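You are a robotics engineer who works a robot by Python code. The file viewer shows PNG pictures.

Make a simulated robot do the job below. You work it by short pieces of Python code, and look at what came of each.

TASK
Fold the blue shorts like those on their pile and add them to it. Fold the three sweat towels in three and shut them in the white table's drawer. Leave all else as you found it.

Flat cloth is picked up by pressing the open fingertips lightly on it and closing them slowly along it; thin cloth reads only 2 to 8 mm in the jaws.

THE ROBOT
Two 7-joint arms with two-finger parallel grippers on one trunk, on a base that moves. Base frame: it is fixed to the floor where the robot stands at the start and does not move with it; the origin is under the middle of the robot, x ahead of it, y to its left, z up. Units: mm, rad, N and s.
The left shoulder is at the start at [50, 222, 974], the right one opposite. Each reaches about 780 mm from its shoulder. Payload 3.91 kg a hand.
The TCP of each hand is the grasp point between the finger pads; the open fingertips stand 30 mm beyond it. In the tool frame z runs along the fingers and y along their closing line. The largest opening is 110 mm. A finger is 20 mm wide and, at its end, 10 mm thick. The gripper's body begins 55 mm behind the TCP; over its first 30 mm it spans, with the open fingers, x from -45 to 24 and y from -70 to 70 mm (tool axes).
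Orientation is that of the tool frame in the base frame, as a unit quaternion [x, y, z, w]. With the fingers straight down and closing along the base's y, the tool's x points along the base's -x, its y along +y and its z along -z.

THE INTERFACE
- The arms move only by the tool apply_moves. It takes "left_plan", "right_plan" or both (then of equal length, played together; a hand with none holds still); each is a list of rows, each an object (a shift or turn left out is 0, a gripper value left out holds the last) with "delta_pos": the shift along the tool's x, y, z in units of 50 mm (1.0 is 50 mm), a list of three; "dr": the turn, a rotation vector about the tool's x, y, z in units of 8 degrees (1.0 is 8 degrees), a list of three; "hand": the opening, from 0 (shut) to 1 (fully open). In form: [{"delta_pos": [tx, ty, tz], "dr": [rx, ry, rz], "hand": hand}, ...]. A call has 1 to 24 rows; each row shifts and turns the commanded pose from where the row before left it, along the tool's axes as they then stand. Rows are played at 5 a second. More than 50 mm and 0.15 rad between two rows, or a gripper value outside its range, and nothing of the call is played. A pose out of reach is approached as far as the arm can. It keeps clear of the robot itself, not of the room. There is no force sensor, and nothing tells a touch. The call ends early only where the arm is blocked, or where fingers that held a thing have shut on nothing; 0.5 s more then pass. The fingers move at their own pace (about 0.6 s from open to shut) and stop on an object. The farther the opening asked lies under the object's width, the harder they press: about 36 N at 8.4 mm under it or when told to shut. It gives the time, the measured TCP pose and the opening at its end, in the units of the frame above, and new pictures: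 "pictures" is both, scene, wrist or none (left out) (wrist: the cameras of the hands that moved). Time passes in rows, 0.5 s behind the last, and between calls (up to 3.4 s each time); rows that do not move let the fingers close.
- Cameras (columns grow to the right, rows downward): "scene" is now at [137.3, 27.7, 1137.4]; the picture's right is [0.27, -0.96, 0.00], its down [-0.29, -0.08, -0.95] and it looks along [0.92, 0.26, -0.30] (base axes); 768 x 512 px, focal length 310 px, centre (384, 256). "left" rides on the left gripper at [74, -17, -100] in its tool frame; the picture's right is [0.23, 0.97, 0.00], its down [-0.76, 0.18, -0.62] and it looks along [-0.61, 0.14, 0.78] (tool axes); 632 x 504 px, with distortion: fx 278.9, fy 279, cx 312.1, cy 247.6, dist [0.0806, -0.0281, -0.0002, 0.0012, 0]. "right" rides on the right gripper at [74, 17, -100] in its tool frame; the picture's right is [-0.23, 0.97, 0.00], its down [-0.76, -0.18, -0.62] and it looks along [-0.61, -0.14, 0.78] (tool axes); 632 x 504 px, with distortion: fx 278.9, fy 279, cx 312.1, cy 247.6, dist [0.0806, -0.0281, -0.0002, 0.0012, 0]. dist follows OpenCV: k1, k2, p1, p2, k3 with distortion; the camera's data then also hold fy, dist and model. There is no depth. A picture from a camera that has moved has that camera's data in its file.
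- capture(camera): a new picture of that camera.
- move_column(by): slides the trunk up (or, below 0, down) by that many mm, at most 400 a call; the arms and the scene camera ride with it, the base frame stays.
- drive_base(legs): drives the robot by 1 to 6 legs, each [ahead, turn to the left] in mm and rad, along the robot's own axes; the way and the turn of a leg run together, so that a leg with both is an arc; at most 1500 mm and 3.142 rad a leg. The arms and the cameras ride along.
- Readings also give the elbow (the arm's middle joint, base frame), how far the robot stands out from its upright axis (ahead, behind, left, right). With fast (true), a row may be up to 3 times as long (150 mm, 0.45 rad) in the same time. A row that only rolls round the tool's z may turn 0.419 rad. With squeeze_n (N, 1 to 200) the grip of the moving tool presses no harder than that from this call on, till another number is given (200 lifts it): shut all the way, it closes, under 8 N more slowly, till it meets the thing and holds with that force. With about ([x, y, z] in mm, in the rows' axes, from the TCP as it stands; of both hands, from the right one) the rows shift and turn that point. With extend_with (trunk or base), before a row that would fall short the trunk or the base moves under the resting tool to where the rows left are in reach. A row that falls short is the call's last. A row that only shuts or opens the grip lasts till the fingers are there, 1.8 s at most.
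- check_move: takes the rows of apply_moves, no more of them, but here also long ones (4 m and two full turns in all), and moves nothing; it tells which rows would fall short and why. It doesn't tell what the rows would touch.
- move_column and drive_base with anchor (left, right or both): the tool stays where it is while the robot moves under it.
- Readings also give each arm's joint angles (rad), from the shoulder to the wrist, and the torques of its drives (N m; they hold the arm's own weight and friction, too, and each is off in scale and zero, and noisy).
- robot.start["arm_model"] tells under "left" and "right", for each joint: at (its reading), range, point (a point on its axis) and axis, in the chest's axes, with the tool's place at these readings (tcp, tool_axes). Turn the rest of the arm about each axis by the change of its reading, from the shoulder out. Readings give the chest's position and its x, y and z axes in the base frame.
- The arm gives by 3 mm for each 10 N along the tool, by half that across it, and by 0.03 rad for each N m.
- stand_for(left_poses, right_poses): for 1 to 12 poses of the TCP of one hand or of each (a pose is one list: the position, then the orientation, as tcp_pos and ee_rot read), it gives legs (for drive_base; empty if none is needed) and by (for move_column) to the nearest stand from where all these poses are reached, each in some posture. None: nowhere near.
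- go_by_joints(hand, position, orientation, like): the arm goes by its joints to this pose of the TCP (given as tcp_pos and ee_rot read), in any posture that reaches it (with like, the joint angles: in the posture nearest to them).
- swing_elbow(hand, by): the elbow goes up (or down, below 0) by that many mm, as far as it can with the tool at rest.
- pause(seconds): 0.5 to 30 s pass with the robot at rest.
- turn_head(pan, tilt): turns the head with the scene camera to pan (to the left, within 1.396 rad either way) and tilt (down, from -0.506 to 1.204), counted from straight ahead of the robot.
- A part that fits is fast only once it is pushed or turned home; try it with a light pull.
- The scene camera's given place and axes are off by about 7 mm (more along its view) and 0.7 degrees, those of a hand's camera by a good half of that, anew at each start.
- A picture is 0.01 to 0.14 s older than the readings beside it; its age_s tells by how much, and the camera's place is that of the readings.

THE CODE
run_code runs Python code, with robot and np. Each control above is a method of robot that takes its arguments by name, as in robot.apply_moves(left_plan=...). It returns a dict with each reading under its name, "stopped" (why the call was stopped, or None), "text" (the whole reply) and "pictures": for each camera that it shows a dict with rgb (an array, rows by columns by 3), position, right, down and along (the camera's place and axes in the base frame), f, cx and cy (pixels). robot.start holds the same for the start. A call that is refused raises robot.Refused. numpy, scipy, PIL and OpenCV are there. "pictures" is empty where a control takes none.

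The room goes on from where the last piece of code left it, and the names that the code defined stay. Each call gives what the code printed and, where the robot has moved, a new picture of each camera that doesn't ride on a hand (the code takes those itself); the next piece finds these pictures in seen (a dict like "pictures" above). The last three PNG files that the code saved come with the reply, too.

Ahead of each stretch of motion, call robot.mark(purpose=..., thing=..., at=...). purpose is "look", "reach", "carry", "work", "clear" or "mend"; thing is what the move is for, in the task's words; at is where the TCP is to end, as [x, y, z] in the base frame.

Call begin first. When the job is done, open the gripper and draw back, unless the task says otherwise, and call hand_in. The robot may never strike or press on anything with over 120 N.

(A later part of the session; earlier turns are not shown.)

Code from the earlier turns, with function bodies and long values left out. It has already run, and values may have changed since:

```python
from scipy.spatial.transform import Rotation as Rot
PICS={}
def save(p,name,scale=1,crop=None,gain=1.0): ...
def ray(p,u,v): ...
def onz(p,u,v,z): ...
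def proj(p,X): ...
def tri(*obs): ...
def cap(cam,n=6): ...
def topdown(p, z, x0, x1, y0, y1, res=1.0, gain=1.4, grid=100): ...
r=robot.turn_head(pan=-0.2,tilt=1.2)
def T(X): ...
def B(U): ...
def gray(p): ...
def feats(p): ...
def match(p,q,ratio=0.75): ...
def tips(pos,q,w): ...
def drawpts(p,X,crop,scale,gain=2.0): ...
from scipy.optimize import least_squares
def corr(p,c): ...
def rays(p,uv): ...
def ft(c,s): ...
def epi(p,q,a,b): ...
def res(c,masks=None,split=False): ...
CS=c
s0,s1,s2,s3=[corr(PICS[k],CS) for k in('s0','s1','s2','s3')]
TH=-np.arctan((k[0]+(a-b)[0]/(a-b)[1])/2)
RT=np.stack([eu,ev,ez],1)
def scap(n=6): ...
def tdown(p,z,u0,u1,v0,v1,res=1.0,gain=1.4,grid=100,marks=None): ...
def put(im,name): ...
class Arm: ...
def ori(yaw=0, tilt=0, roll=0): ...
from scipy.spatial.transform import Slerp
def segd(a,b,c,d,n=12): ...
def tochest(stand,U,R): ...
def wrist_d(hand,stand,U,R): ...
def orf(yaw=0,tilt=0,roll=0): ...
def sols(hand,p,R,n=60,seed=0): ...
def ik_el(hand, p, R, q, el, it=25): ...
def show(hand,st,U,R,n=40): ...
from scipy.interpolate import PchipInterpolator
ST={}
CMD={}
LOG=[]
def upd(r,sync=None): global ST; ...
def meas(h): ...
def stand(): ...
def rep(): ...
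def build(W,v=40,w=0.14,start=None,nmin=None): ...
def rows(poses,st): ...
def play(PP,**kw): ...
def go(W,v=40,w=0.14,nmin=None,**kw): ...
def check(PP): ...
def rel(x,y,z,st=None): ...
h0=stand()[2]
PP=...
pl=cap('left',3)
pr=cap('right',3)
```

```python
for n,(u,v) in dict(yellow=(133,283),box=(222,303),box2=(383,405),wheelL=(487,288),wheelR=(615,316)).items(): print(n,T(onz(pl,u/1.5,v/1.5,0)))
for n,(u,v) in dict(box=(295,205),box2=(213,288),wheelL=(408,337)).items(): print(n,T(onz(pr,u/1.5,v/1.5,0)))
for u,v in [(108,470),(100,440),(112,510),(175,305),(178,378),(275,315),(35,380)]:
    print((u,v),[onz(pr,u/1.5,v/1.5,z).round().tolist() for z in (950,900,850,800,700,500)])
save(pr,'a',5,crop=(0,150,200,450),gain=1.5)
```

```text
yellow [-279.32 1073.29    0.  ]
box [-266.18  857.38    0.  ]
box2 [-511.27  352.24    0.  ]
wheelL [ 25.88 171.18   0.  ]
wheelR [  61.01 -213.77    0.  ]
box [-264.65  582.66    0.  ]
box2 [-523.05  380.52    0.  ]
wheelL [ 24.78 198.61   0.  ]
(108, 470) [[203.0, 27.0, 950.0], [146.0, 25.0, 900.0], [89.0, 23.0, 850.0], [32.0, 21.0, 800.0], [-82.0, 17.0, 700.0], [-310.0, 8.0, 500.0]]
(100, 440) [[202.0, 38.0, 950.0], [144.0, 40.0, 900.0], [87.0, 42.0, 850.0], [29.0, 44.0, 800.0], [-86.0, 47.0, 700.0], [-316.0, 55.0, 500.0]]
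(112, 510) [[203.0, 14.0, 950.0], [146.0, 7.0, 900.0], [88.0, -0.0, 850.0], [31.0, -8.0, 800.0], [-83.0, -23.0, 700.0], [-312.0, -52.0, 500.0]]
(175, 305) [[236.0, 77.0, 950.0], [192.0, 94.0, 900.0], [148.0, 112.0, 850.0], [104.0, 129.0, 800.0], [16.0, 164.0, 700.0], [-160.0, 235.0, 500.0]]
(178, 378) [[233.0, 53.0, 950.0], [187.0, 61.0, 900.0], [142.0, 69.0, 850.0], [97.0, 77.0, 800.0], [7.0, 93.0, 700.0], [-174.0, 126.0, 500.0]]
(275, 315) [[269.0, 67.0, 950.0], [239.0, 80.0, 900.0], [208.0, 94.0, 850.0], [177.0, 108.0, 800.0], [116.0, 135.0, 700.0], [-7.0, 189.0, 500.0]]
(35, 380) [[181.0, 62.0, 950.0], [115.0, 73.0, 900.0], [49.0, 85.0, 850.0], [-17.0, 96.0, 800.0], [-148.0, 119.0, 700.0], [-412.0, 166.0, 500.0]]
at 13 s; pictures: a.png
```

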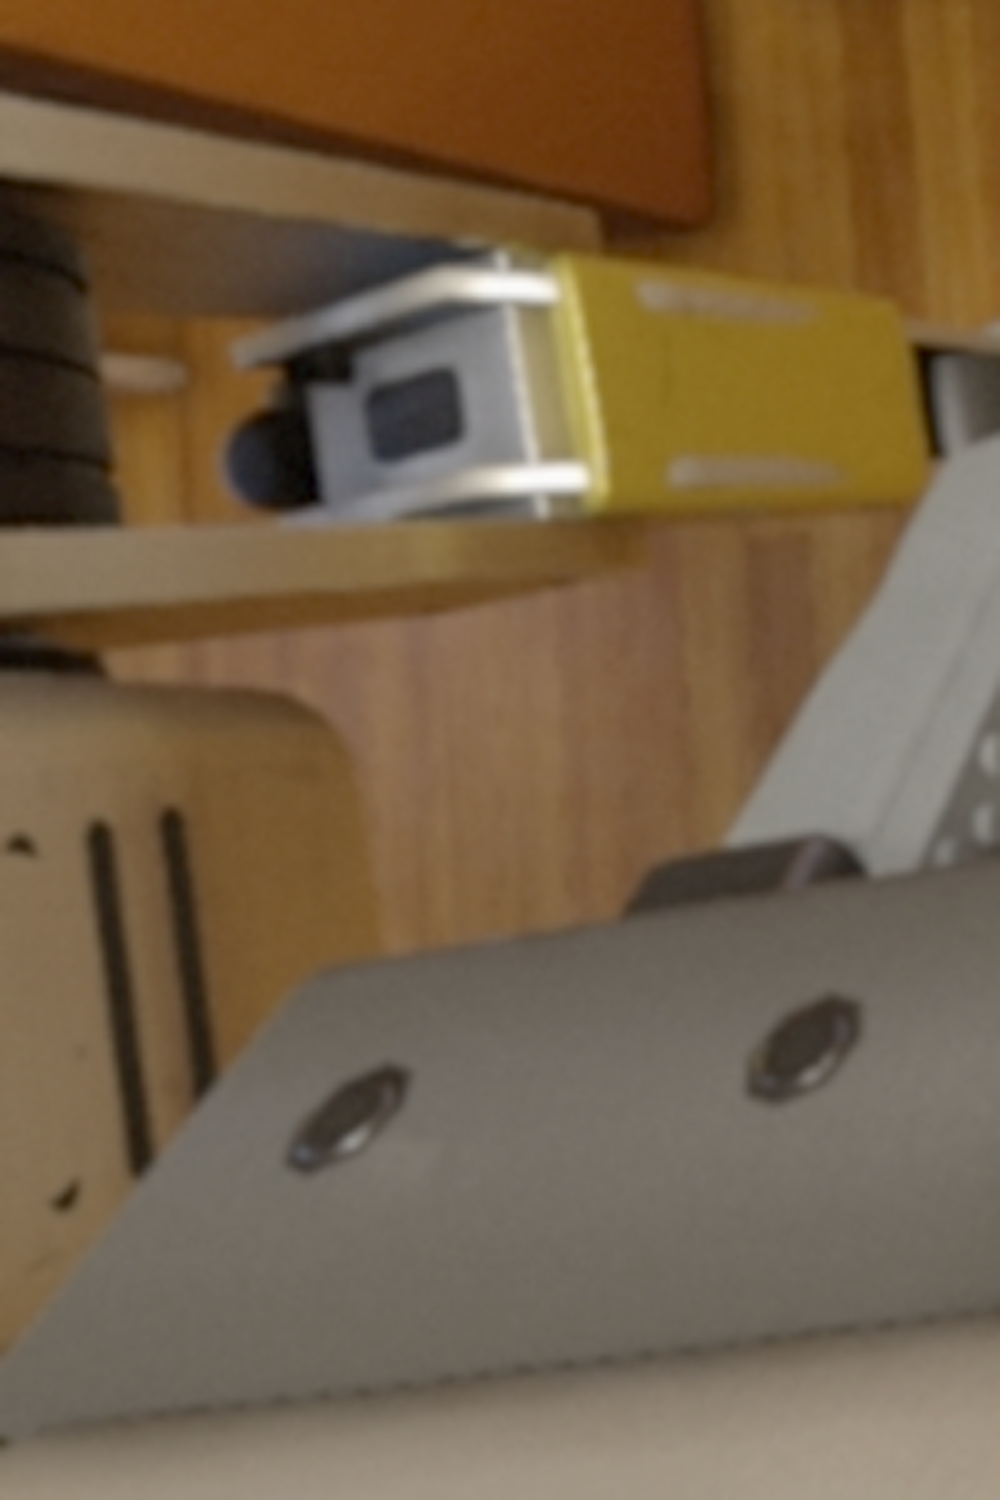

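```python
print(tri((pl,516/1.5,463/1.5),(pr,272/1.5,315/1.5)))
print(tri((pl,557/1.5,467/1.5),(pr,278/1.5,373/1.5)))
for u,v in [(510,405),(553,410),(535,400),(482,325),(535,465)]:
    print((u,v),[onz(pl,u/1.5,v/1.5,z).round().tolist() for z in (600,500,400,300,200,100)])
save(pl,'a',6,crop=(290,170,490,350),gain=1.3)
```

```text
(array([ 72.04, 153.38, 632.5 ]), [0.9341496597224246, 0.9341496597224745])
(array([ 69.2 ,  85.81, 629.32]), [4.502911897898542, 4.502911897898483])
(510, 405) [[163.0, 187.0, 600.0], [74.0, 152.0, 500.0], [-16.0, 116.0, 400.0], [-105.0, 81.0, 300.0], [-194.0, 46.0, 200.0], [-284.0, 11.0, 100.0]]
(553, 410) [[168.0, 120.0, 600.0], [79.0, 71.0, 500.0], [-9.0, 21.0, 400.0], [-98.0, -29.0, 300.0], [-186.0, -78.0, 200.0], [-274.0, -128.0, 100.0]]
(535, 400) [[181.0, 153.0, 600.0], [96.0, 111.0, 500.0], [10.0, 69.0, 400.0], [-75.0, 26.0, 300.0], [-161.0, -16.0, 200.0], [-246.0, -59.0, 100.0]]
(482, 325) [[292.0, 263.0, 600.0], [230.0, 244.0, 500.0], [169.0, 226.0, 400.0], [107.0, 207.0, 300.0], [46.0, 188.0, 200.0], [-15.0, 170.0, 100.0]]
(535, 465) [[37.0, 105.0, 600.0], [-79.0, 52.0, 500.0], [-196.0, -1.0, 400.0], [-313.0, -54.0, 300.0], [-430.0, -107.0, 200.0], [-546.0, -160.0, 100.0]]
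at 13 s; pictures: a.png
```

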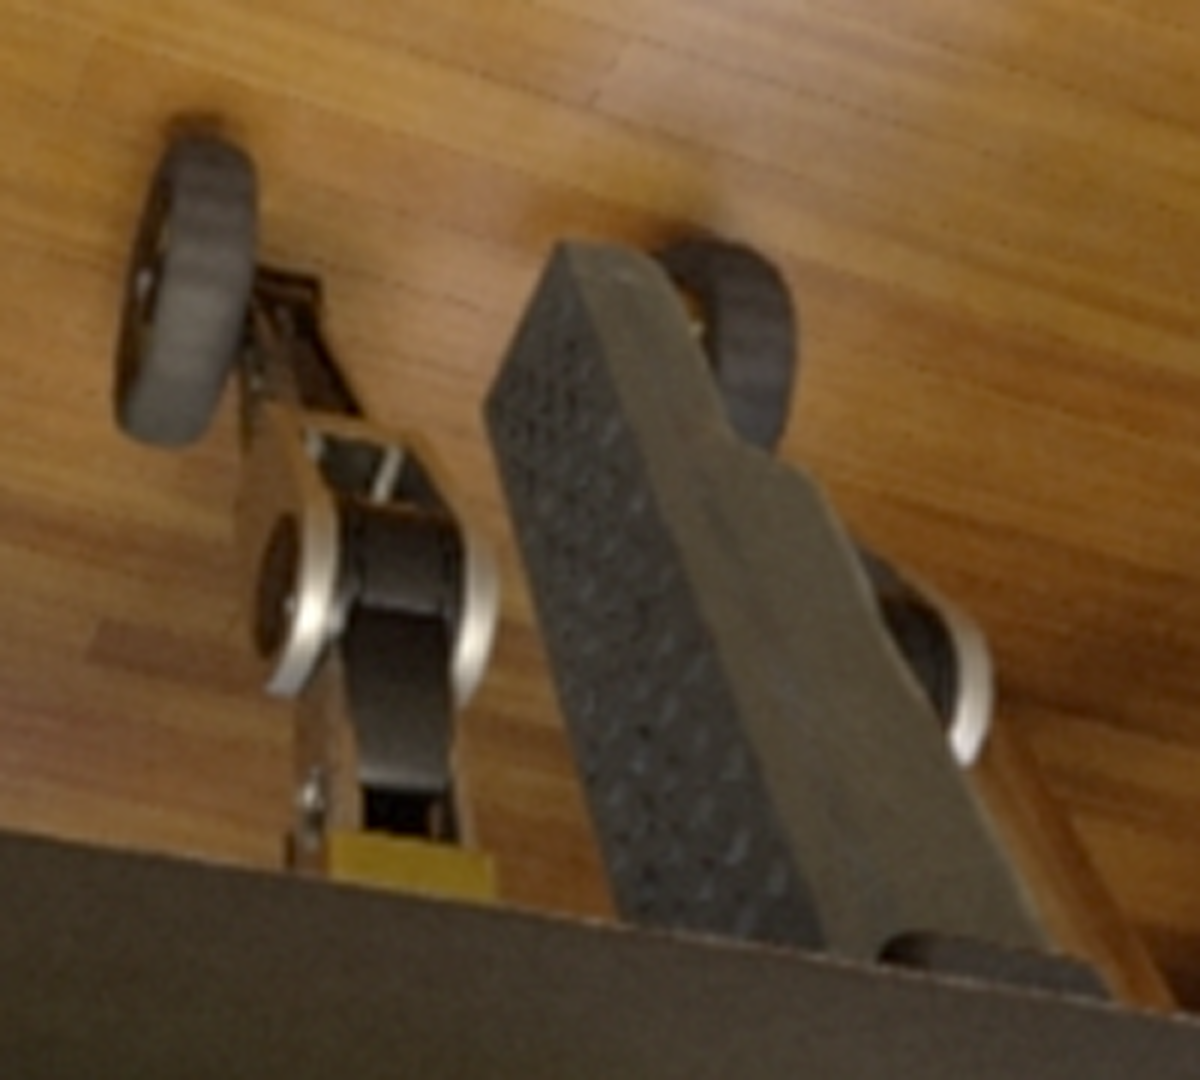

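```python
def sim_legs(st,legs):
    x,y,h=st[:3];tr=[(x,y,h)]
    for a,t in legs:
        for i in range(20):
            x+=a/20*np.cos(h+t/40);y+=a/20*np.sin(h+t/40);h+=t/20;tr.append((x,y,h))
    return np.array(tr)
def scurve(goal,st=None):
    st=stand() if st is None else st
    d=np.linalg.norm(np.array(goal[:2])-st[:2])
    f=lambda z:(sim_legs(st,[[z[0],z[1]],[z[0],goal[2]-st[2]-z[1]]])[-1][:2]-goal[:2])
    sg=np.sign((np.array(goal[:2])-st[:2])@[np.cos(st[2]),np.sin(st[2])])
    z=least_squares(f,[sg*d/2,0],x_scale=[100,0.1]).x
    return [[float(z[0]),float(z[1])],[float(z[0]),float(goal[2]-st[2]-z[1])]]
def drive(legs,**kw):
    s0_=stand();r=robot.drive_base(legs=legs,**kw);LOG.append(r['text'])
    upd(r,['left','right']);rep();return r
legs=scurve([580,-130,0]);print(legs,sim_legs(stand(),legs)[[10,20,30,40]])
robot.mark(purpose='reach',thing='the blue shorts',at=B([1080,200,960]).tolist())
r=drive(legs)
r=robot.turn_head(pan=-0.35,tilt=0.85);upd(r)
s4=PICS['s4']=scap(8)
save(s4,'a',2,gain=1.4)
put(tdown(s4,805,700,1450,-900,600,1.0),'b')
```

```text
[[302.0793823836113, -0.6018502792002239], [302.0793823836113, 0.4949160371172099]] [[ 148.46   -5.95   -0.19]
 [ 290.1   -56.76   -0.49]
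 [ 430.49 -111.41   -0.25]
 [ 580.   -130.     -0.  ]]
t 17.6 stopped None stand [ 589.99 -119.34    0.02 1234.2 ]
  left [1078.7  220.6  959.6] err [0. 0. 0.] rot err 0.000 grip 70.2 q [ 1.57  0.92 -1.85  1.42  1.61 -1.29 -2.64] el [ 824.  332. 1228.]
  right [914.2 -72.1 950.2] err [0. 0. 0.] rot err 0.000 grip 70.2 q [ 1.14  0.57 -1.6   2.04 -1.95  0.81 -0.11] el [ 882. -480. 1124.]
at 19 s; pictures: scene, a.png, b.png
```

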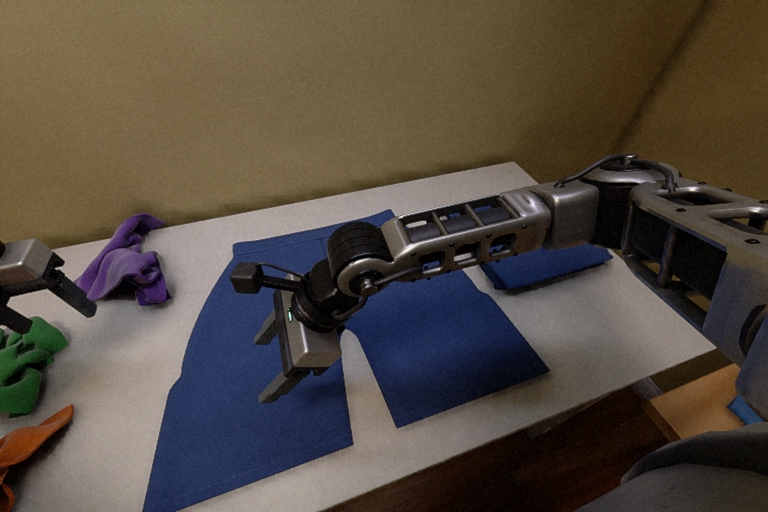

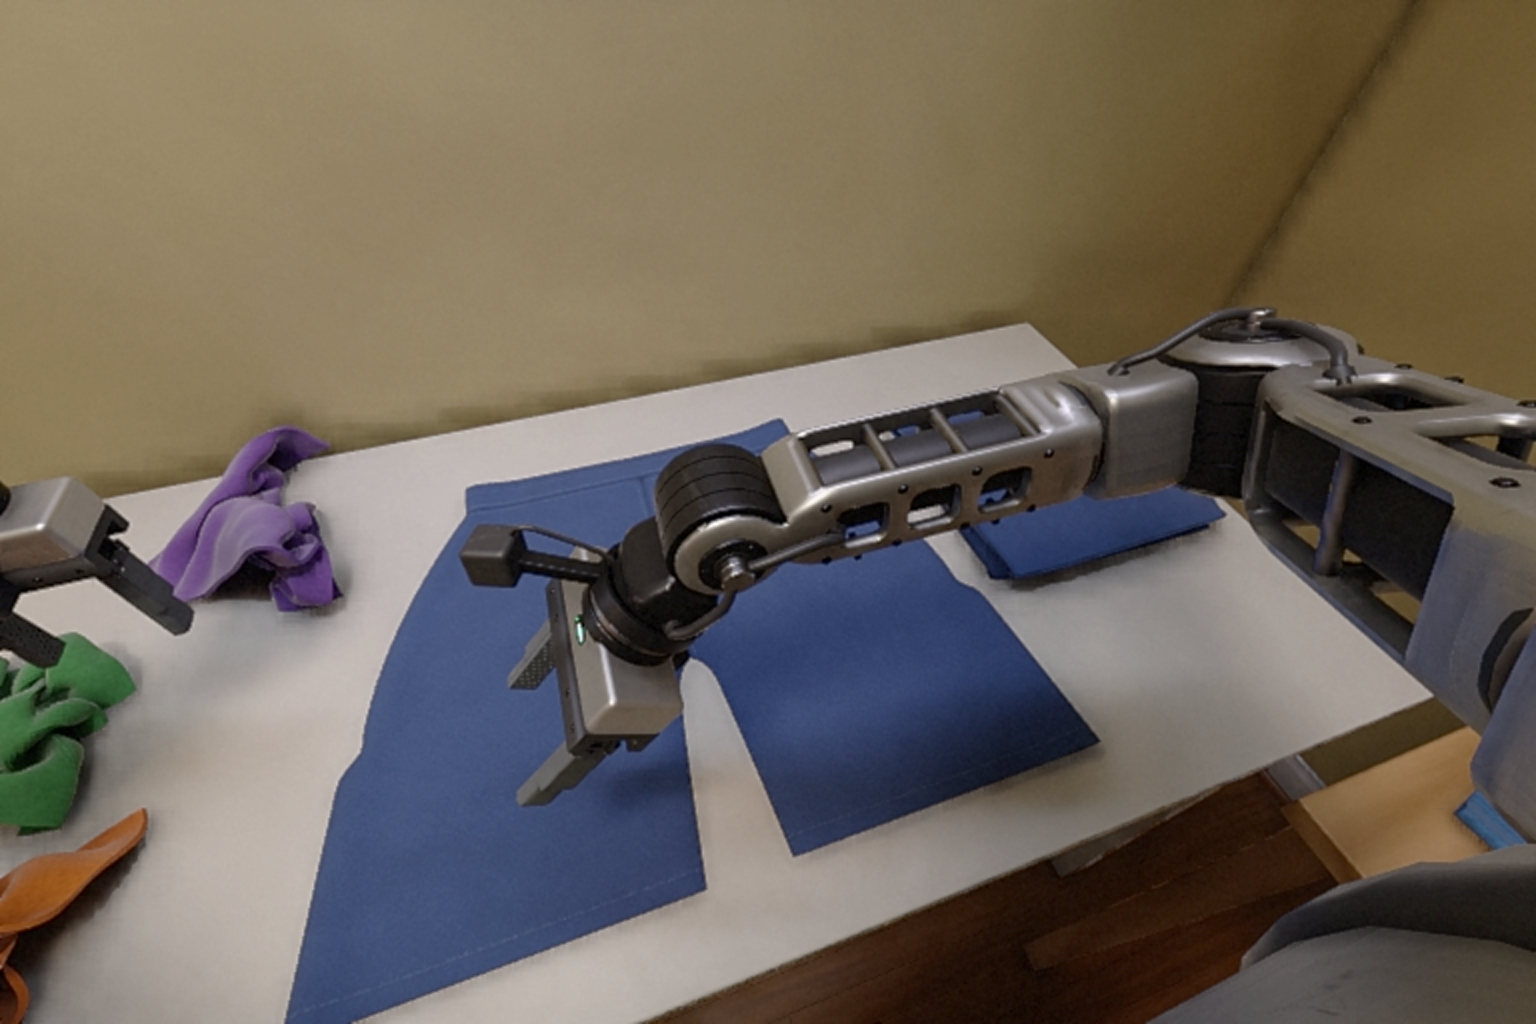

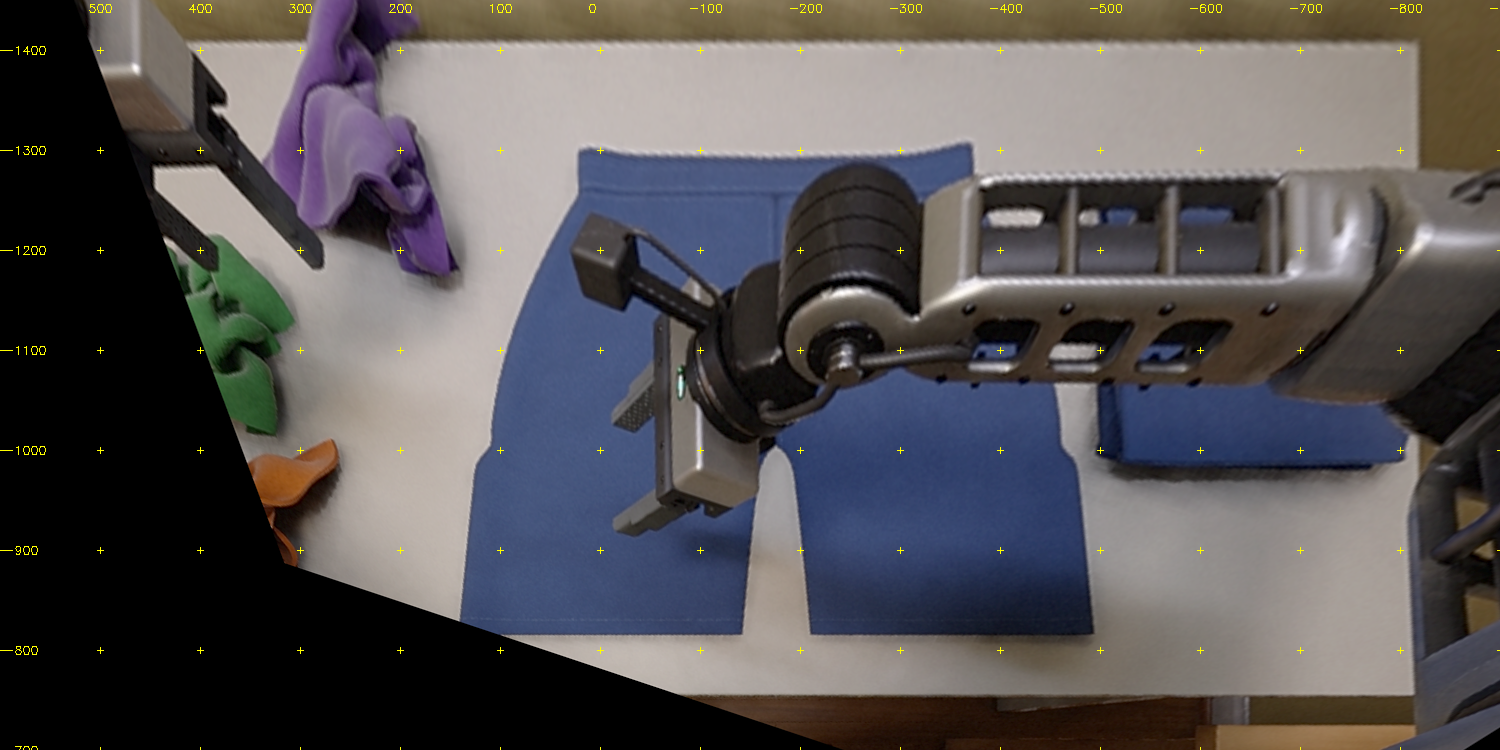

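```python
for n,o in dict(hemR=[(s1,458,233),(s4,549.3,370.8)],waistL=[(s2,350.5,226),(s4,233.3,243.3)],FR=[(s2,533,211),(s4,513.5,161)]).items():
    X,e=tri(*o);print(n,T(X),e)
RL=orf(0,0.7);RR=orf(np.pi/2,0.7)
PP=build({'left':[((1245,0,990),RL,55)],'right':[((835,85,985),RR,55)]},v=35)
check(PP)
robot.mark(purpose='reach',thing='the blue shorts',at=B([1245,0,880]).tolist())
play(PP);rep()
s5=PICS['s5']=scap(8)
save(s5,'a',5,crop=(440,170,660,320),gain=1.8)
```

```text
hemR [ 815.69 -490.8   806.43] [0.24893964078551908, 0.24893964078538144]
waistL [1297.16   17.68  806.95] [1.9116901119721366, 1.911690111972257]
FR [1419.4  -830.17  795.58] [0.7066134618452805, 0.7066134618454637]
8 rows: every row is in reach
t 21.1 stopped None stand [ 590.3  -119.41    0.02 1236.5 ]
  left [1244.9    0.3  989.7] err [-0.1  0.3 -0.3] rot err 0.004 grip 55.2 q [ 1.5   0.33 -1.81  1.16  0.96 -0.89 -2.01] el [ 917.  188. 1211.]
  right [834.9  84.6 984.5] err [-0.1 -0.4 -0.5] rot err 0.002 grip 54.0 q [ 1.09  0.   -1.58  1.89 -2.26  1.04  0.35] el [ 905. -316. 1098.]
at 21 s; pictures: scene, a.png
```

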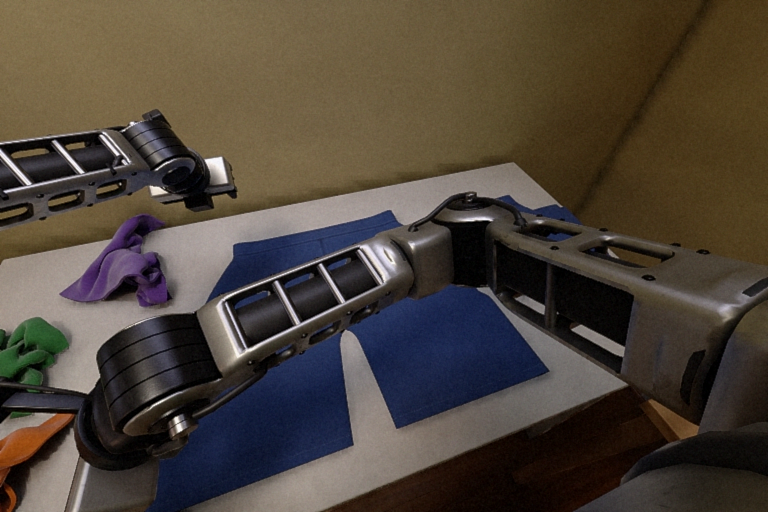

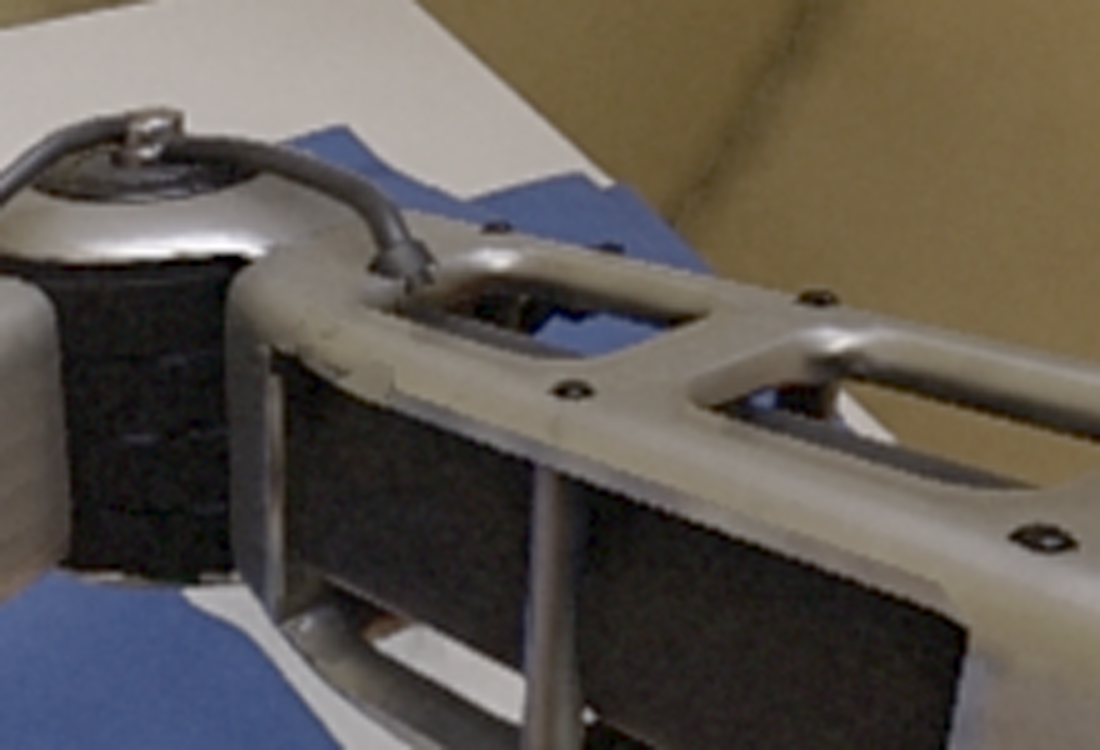

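```python
def hcap(h,n=4):
    p=cap(h,n);p['tcp']=meas(h);p['grip']=ST[h+'_grip_width'];return p
def column(by,**kw):
    r=robot.move_column(by=by,**kw);LOG.append(r['text']);upd(r,['left','right']);rep()
PICS['l2']=hcap('left');PICS['r2']=hcap('right')
column(-115)
PICS['l3']=hcap('left');PICS['r3']=hcap('right')
put(np.hstack([PICS['l2']['rgb'],PICS['r2']['rgb']]),'a')
save(PICS['l3'],'b',2,gain=1.2);save(PICS['r3'],'c',2,gain=1.2)
```

```text
t 23.1 stopped None stand [ 590.3  -119.41    0.02 1119.5 ]
  left [1244.9    0.4  875.3] err [0. 0. 0.] rot err 0.000 grip 55.2 q [ 1.52  0.33 -1.84  1.17  0.98 -0.88 -2.  ] el [ 918.  188. 1099.]
  right [834.7  84.7 870.5] err [0. 0. 0.] rot err 0.000 grip 54.0 q [ 1.11  0.   -1.58  1.9  -2.25  1.04  0.37] el [ 907. -316.  986.]
at 23 s; pictures: scene, a.png, b.png, c.png
```

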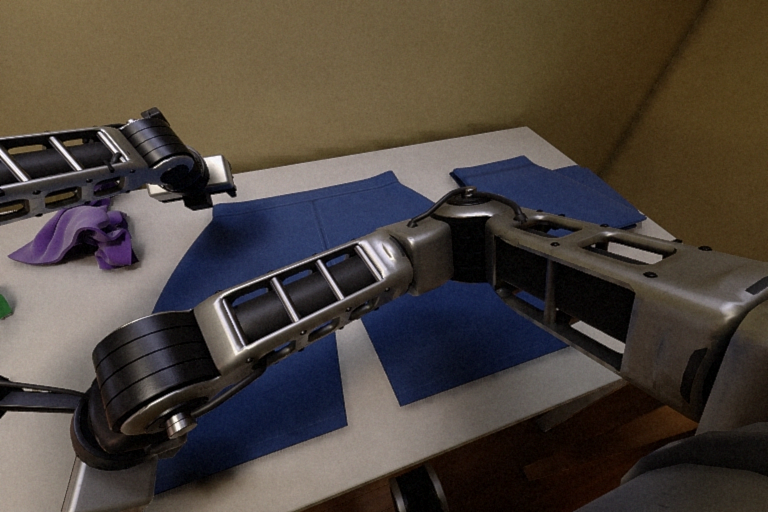

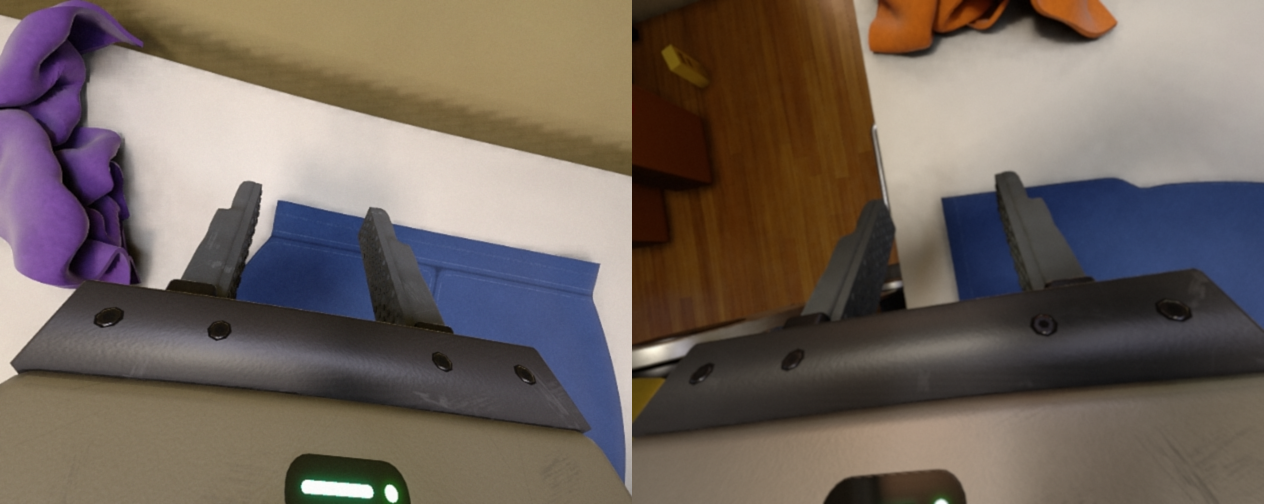

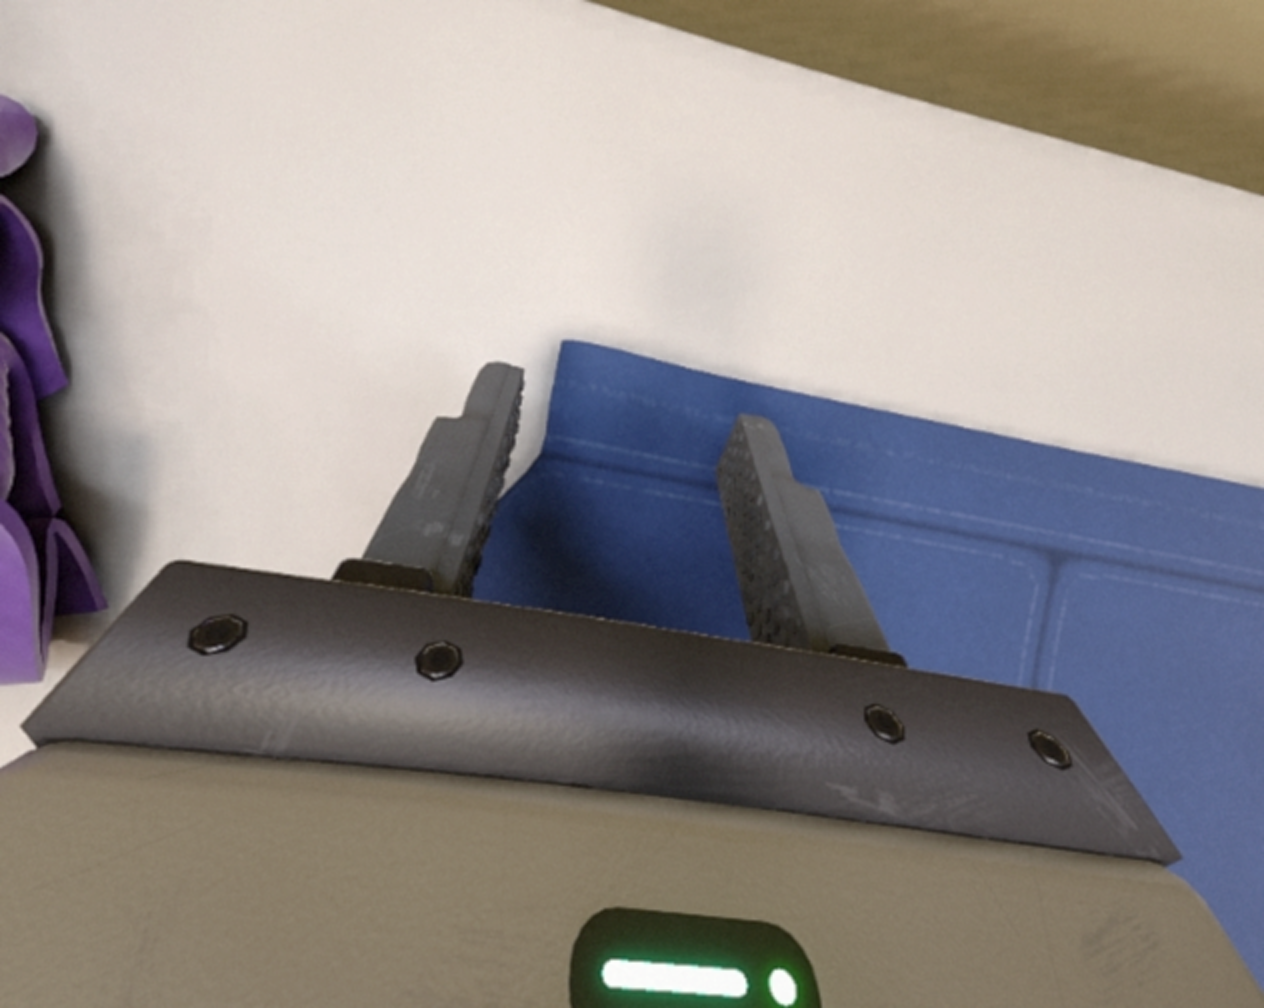

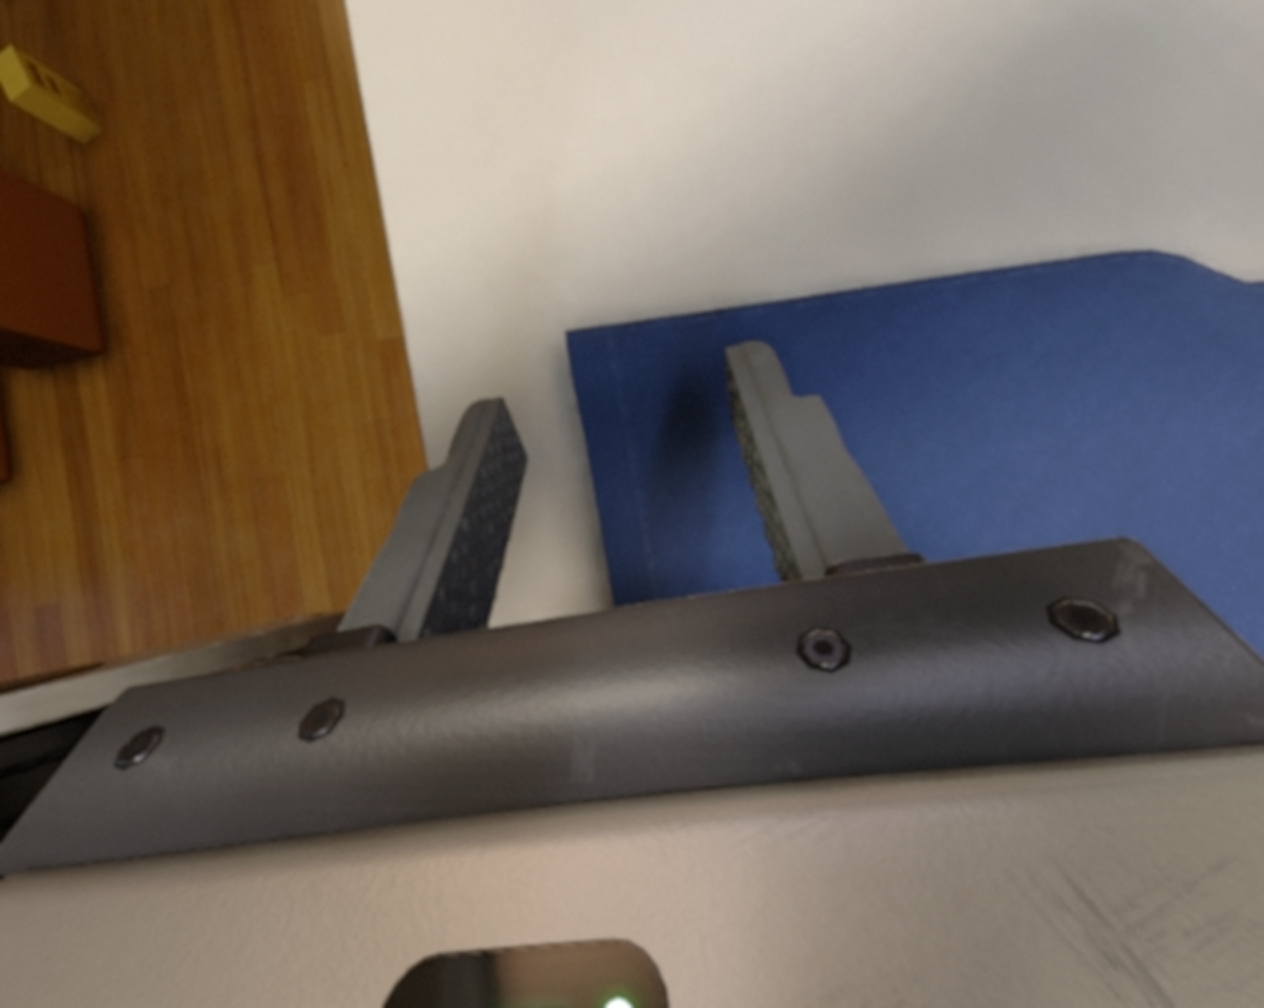

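```python
def toolpt(p,x): return B(p['tcp'][0]+p['tcp'][1]@np.array(x,float))
l2,l3,r2,r3=[PICS[k] for k in('l2','l3','r2','r3')]
FT={'left':[([10,-27.6,30],261.3,184.2),([10,27.6,30],370.2,207.7),([-10,27.6,30],358.2,231.7),([10,-55,30],204,171),([10,55,30],418,218),([-10,55,30],404,244)],
    'right':[([10,-27,30],249.7,198.7),([-10,-27,30],263.2,228.7),([10,27,30],362.7,174.2),([10,-55,30],197,210),([-10,-55,30],214,238),([10,55,30],425,162)]}
s6=PICS['s6']=scap(8)
# world correspondences: name -> observations
OB={'waistL':[('s2',350.5,226),('s4',233.3,243.3),('l2',277,200.5),('l3',280.7,169.7)],
    'waistR':[('s4',390.5,209),('s6',392,170.5),('l2',599.5,264)],
    'hemL':[('s0',454,307),('s1',198,266),('s2',306.5,305),('s3',295.5,53),('r2',310.5,197.5),('r3',282.7,165.2)],
    'step':[('s4',180.5,374.5),('r2',506,187.5),('r3',622,140.7)],
    'orange':[('s4',72,404.5),('r2',484.5,24)]}
del OB['orange']
def cam(k,cl,cr):
    p=PICS[k]
    if k[0]=='s': return corr(p,CS) if k in('s0','s1','s2','s3') else p
    return corr(p,cl if k[0]=='l' else cr)
def res2(z,pr_=False):
    cl,cr=z[:6],z[6:];o=[]
    for h,k in(('left','l3'),('right','r3')):
        p=cam(k,cl,cr)
        e=np.array([proj(p,toolpt(p,x))[0]-[u,v] for x,u,v in FT[h]]);o.append(e.ravel()/1.5)
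        if pr_: print(h,e.T)
    for n,ob in OB.items():
        X,_=tri(*[(cam(k,cl,cr),u,v) for k,u,v in ob])
        e=np.array([proj(cam(k,cl,cr),X)[0]-[u,v] for k,u,v in ob]);o.append(e.ravel())
        if pr_: print(n,T(X),e.T)
    o+= [cl[:3]/0.007,cl[3:]/3,cr[:3]/0.007,cr[3:]/3]
    return np.concatenate(o)
res2(np.zeros(12),True)
z=least_squares(res2,np.zeros(12),loss='soft_l1',x_scale=([.01]*3+[3]*3)*2).x
print(np.degrees(z[:3]),z[3:6],np.degrees(z[6:9]),z[9:]);res2(z,True)
CH={'left':z[:6],'right':z[6:]}
save(s6,'a',5,crop=(440,140,660,250),gain=1.8)
```

```text
left [[ 1.74 -1.28 -1.88  0.93  0.11 -2.16]
 [-7.35 -8.09 -1.32 -7.18 -8.27 -4.83]]
right [[ 7.86  6.63 -2.15 10.73  9.67 -5.26]
 [ 1.41  1.92  3.87  0.34  1.48  2.89]]
waistL [1292.02   19.04  809.91] [[-0.79 -0.17  1.81  3.25]
 [-0.34  1.05 -0.19 -0.1 ]]
waistR [1291.43 -367.06  817.39] [[ 0.1  -0.04 -0.53]
 [ 0.01 -0.2   0.04]]
hemL [815.57 138.86 806.76] [[-1.21 -0.72 -1.   -0.44 -0.26  2.44]
 [-0.5   0.76 -0.4  -0.87  3.47  6.38]]
step [1008.77  111.85  802.55] [[-1.    2.15 -4.31]
 [ 0.2   0.08  2.61]]
[0.05 0.   0.23] [-0.04 -3.55  1.63] [-0.27  0.61 -0.11] [ 0.29 -0.9   8.98]
left [[ 1.   -0.8  -1.42 -0.53  1.16 -1.2 ]
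 [-0.36 -1.67  4.93  0.16 -2.07  1.21]]
right [[ 0.6   0.51 -2.28 -0.17  0.53 -1.25]
 [-1.53  1.09 -0.23 -2.09  1.07 -1.99]]
waistL [1295.97   19.46  807.44] [[-0.86 -0.01  1.68  3.02]
 [-0.22  0.65  0.01  0.12]]
waistR [1294.18 -368.04  815.09] [[ 0.08 -0.06 -0.24]
 [-0.04 -0.05  0.02]]
hemL [817.91 138.34 805.07] [[-0.86 -0.04 -0.63 -0.   -1.    1.95]
 [-0.22  0.94 -0.49 -0.87  1.84  3.19]]
step [1008.85  111.97  798.74] [[ 0.    2.01  0.25]
 [ 1.01 -0.83  0.91]]
at 23 s; pictures: a.png
```

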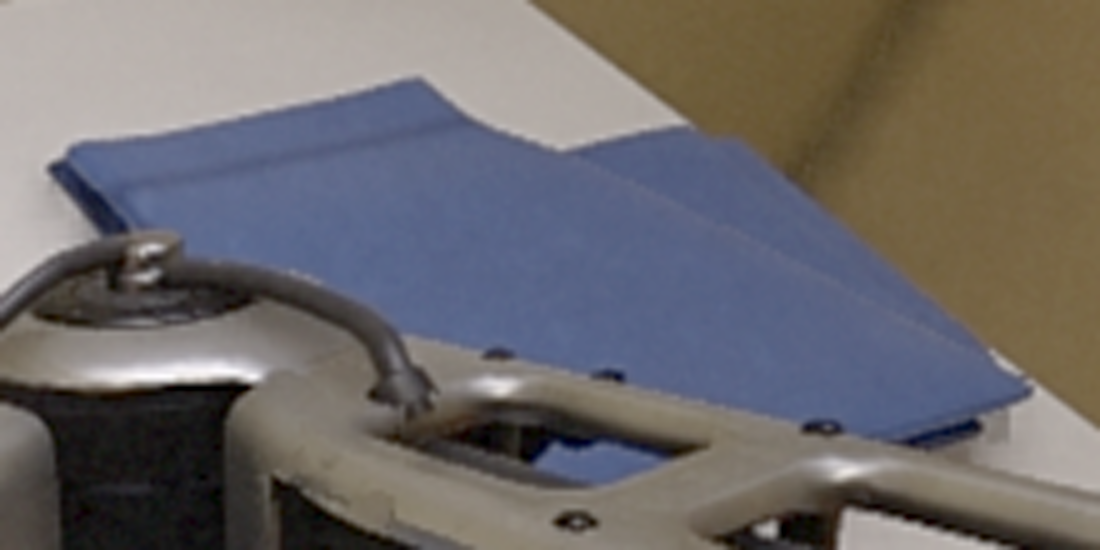

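```python
def hcap(h,n=4):
    p=corr(cap(h,n),CH[h]);p['tcp']=meas(h);p['grip']=ST[h+'_grip_width'];return p
def both(name='a',scale=1.25,gain=1.2):
    a,b=hcap('left'),hcap('right');save({'rgb':np.hstack([a['rgb'],b['rgb']])},name,scale,gain=gain);return a,b
def tq(): 
    for h in('left','right'): print(h,'tq',ST[h+'_joint torques'])
tq()
robot.mark(purpose='reach',thing='the blue shorts',at=B([1263,-12,827]).tolist())
go({'left':[((1263,-12,842),None,55),((1263,-12,827),None,55)],'right':[((849,110,842),None,55),((849,110,827),None,55)]},v=[20,6])
rep();tq();both()
```

```text
left tq [15.99, -1.98, 5.38, 0.15, -0.46, 0.35, 0.02]
right tq [9.24, -0.93, 5.49, 1.6, -0.43, -0.73, -0.12]
t 24.2 stopped None stand [ 590.3  -119.41    0.02 1119.9 ]
  left [1263.2  -12.5  832.3] err [ 0.2 -0.5  5.3] rot err 0.008 grip 54.9 q [ 1.41  0.21 -1.84  0.94  0.97 -0.78 -2.06] el [ 922.  152. 1068.]
  right [848.7 110.6 831.8] err [-0.3  0.6  4.8] rot err 0.007 grip 54.0 q [ 1.05 -0.06 -1.63  1.71 -2.27  0.93  0.28] el [ 897. -297.  972.]
left tq [11.45, -2.55, 2.62, 1.42, 0.12, 0.06, -0.09]
right tq [7.72, -0.4, 3.07, 0.4, -0.16, 0.13, -0.17]
at 24 s; pictures: scene, a.png
```

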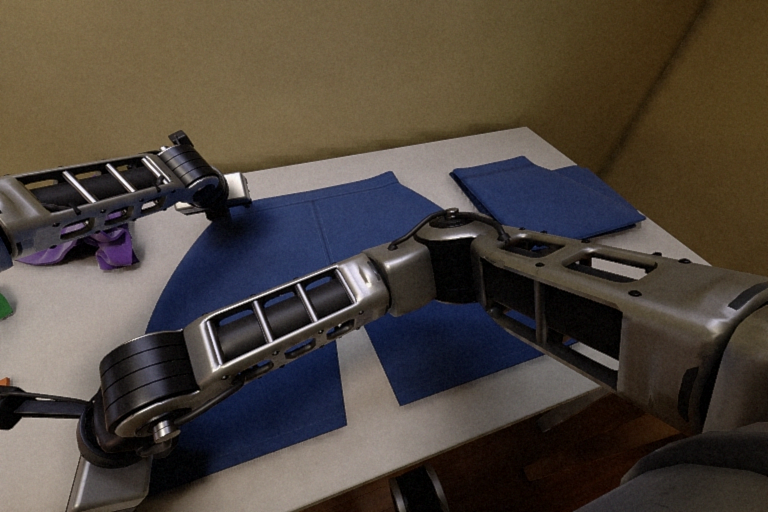

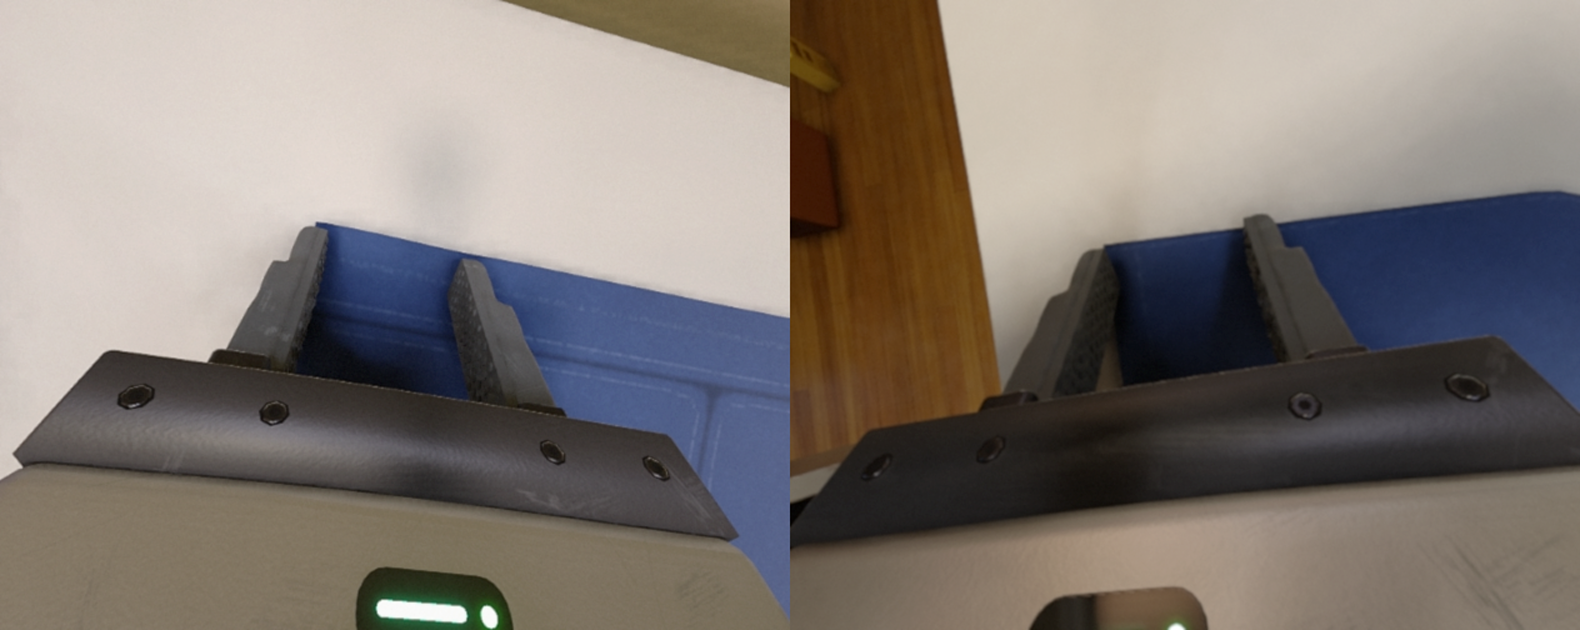

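```python
ZT=802.5
robot.mark(purpose='reach',thing='the blue shorts',at=B([1263,-32,829]).tolist())
go({'left':[((1263,-30,829),None,14),((1263,-34,829.5),None,0),(None,None,0)],'right':[((867,110,829),None,14),((871,110,829.5),None,0),(None,None,0)]},nmin=[7,1,2])
rep();tq();both()
```

```text
t 26.3 stopped None stand [ 590.3  -119.41    0.02 1119.4 ]
  left [1263.3  -34.   833.3] err [ 0.3 -0.   3.8] rot err 0.006 grip 6.6 q [ 1.41  0.14 -1.83  0.89  0.98 -0.81 -2.06] el [ 924.  133. 1067.]
  right [869.6 110.7 831.9] err [-1.4  0.7  2.4] rot err 0.006 grip 4.2 q [ 1.07 -0.05 -1.61  1.66 -2.2   0.91  0.2 ] el [ 901. -300.  977.]
left tq [12.47, -3.09, 3.11, 0.79, 0.05, 0.36, -0.09]
right tq [9.94, -0.86, 4.42, 0.77, -0.36, 0.03, -0.05]
at 26 s; pictures: scene, a.png
```

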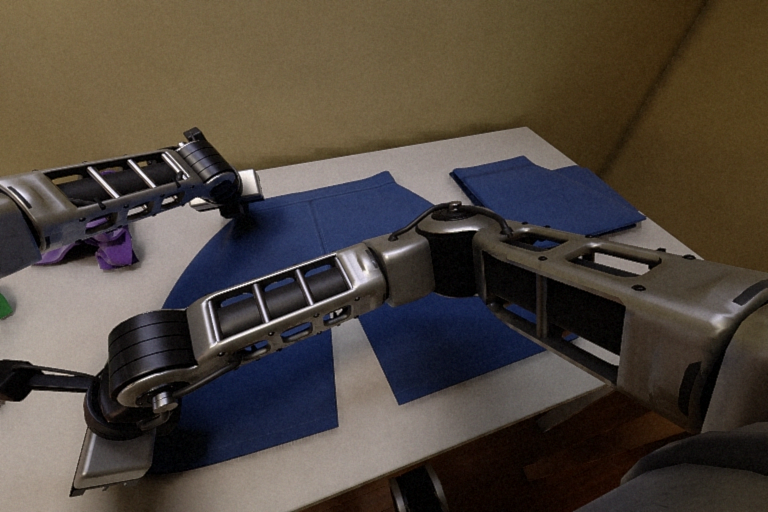

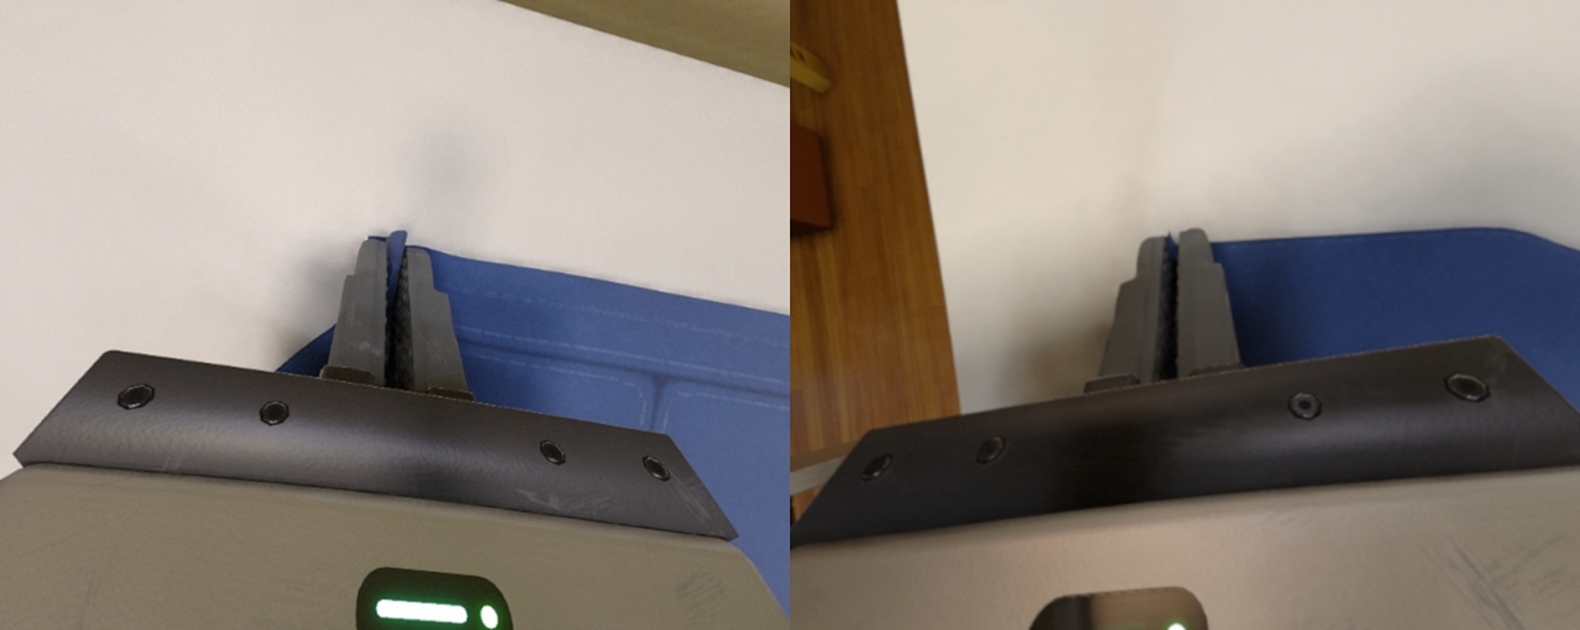

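```python
s7=PICS['s7']=scap(6)
put(tdown(s7,805,700,1450,-900,300,1.0),'a')
st=stand()
def torel(U,st=None):
    st=stand() if st is None else st;c,s=np.cos(st[2]),np.sin(st[2]);d=np.array(U[:2])-st[:2];return np.array([c*d[0]+s*d[1],-s*d[0]+c*d[1],U[2]])
for u,v in [(395,480),(432,470),(415,470)]:
    print([torel(T(onz(s7,u,v,z))).round().tolist() for z in (550,500,450,400)])
save(s7,'b',5,crop=(330,420,520,512),gain=2)
p=PICS['r4']=hcap('right');save(p,'c',4,crop=(0,150,250,450),gain=1.8)
```

```text
[[174.0, -81.0, 550.0], [178.0, -84.0, 500.0], [182.0, -88.0, 450.0], [186.0, -91.0, 400.0]]
[[165.0, -149.0, 550.0], [169.0, -157.0, 500.0], [172.0, -166.0, 450.0], [175.0, -174.0, 400.0]]
[[176.0, -120.0, 550.0], [180.0, -126.0, 500.0], [184.0, -133.0, 450.0], [188.0, -139.0, 400.0]]
at 26 s; pictures: a.png, b.png, c.png
```

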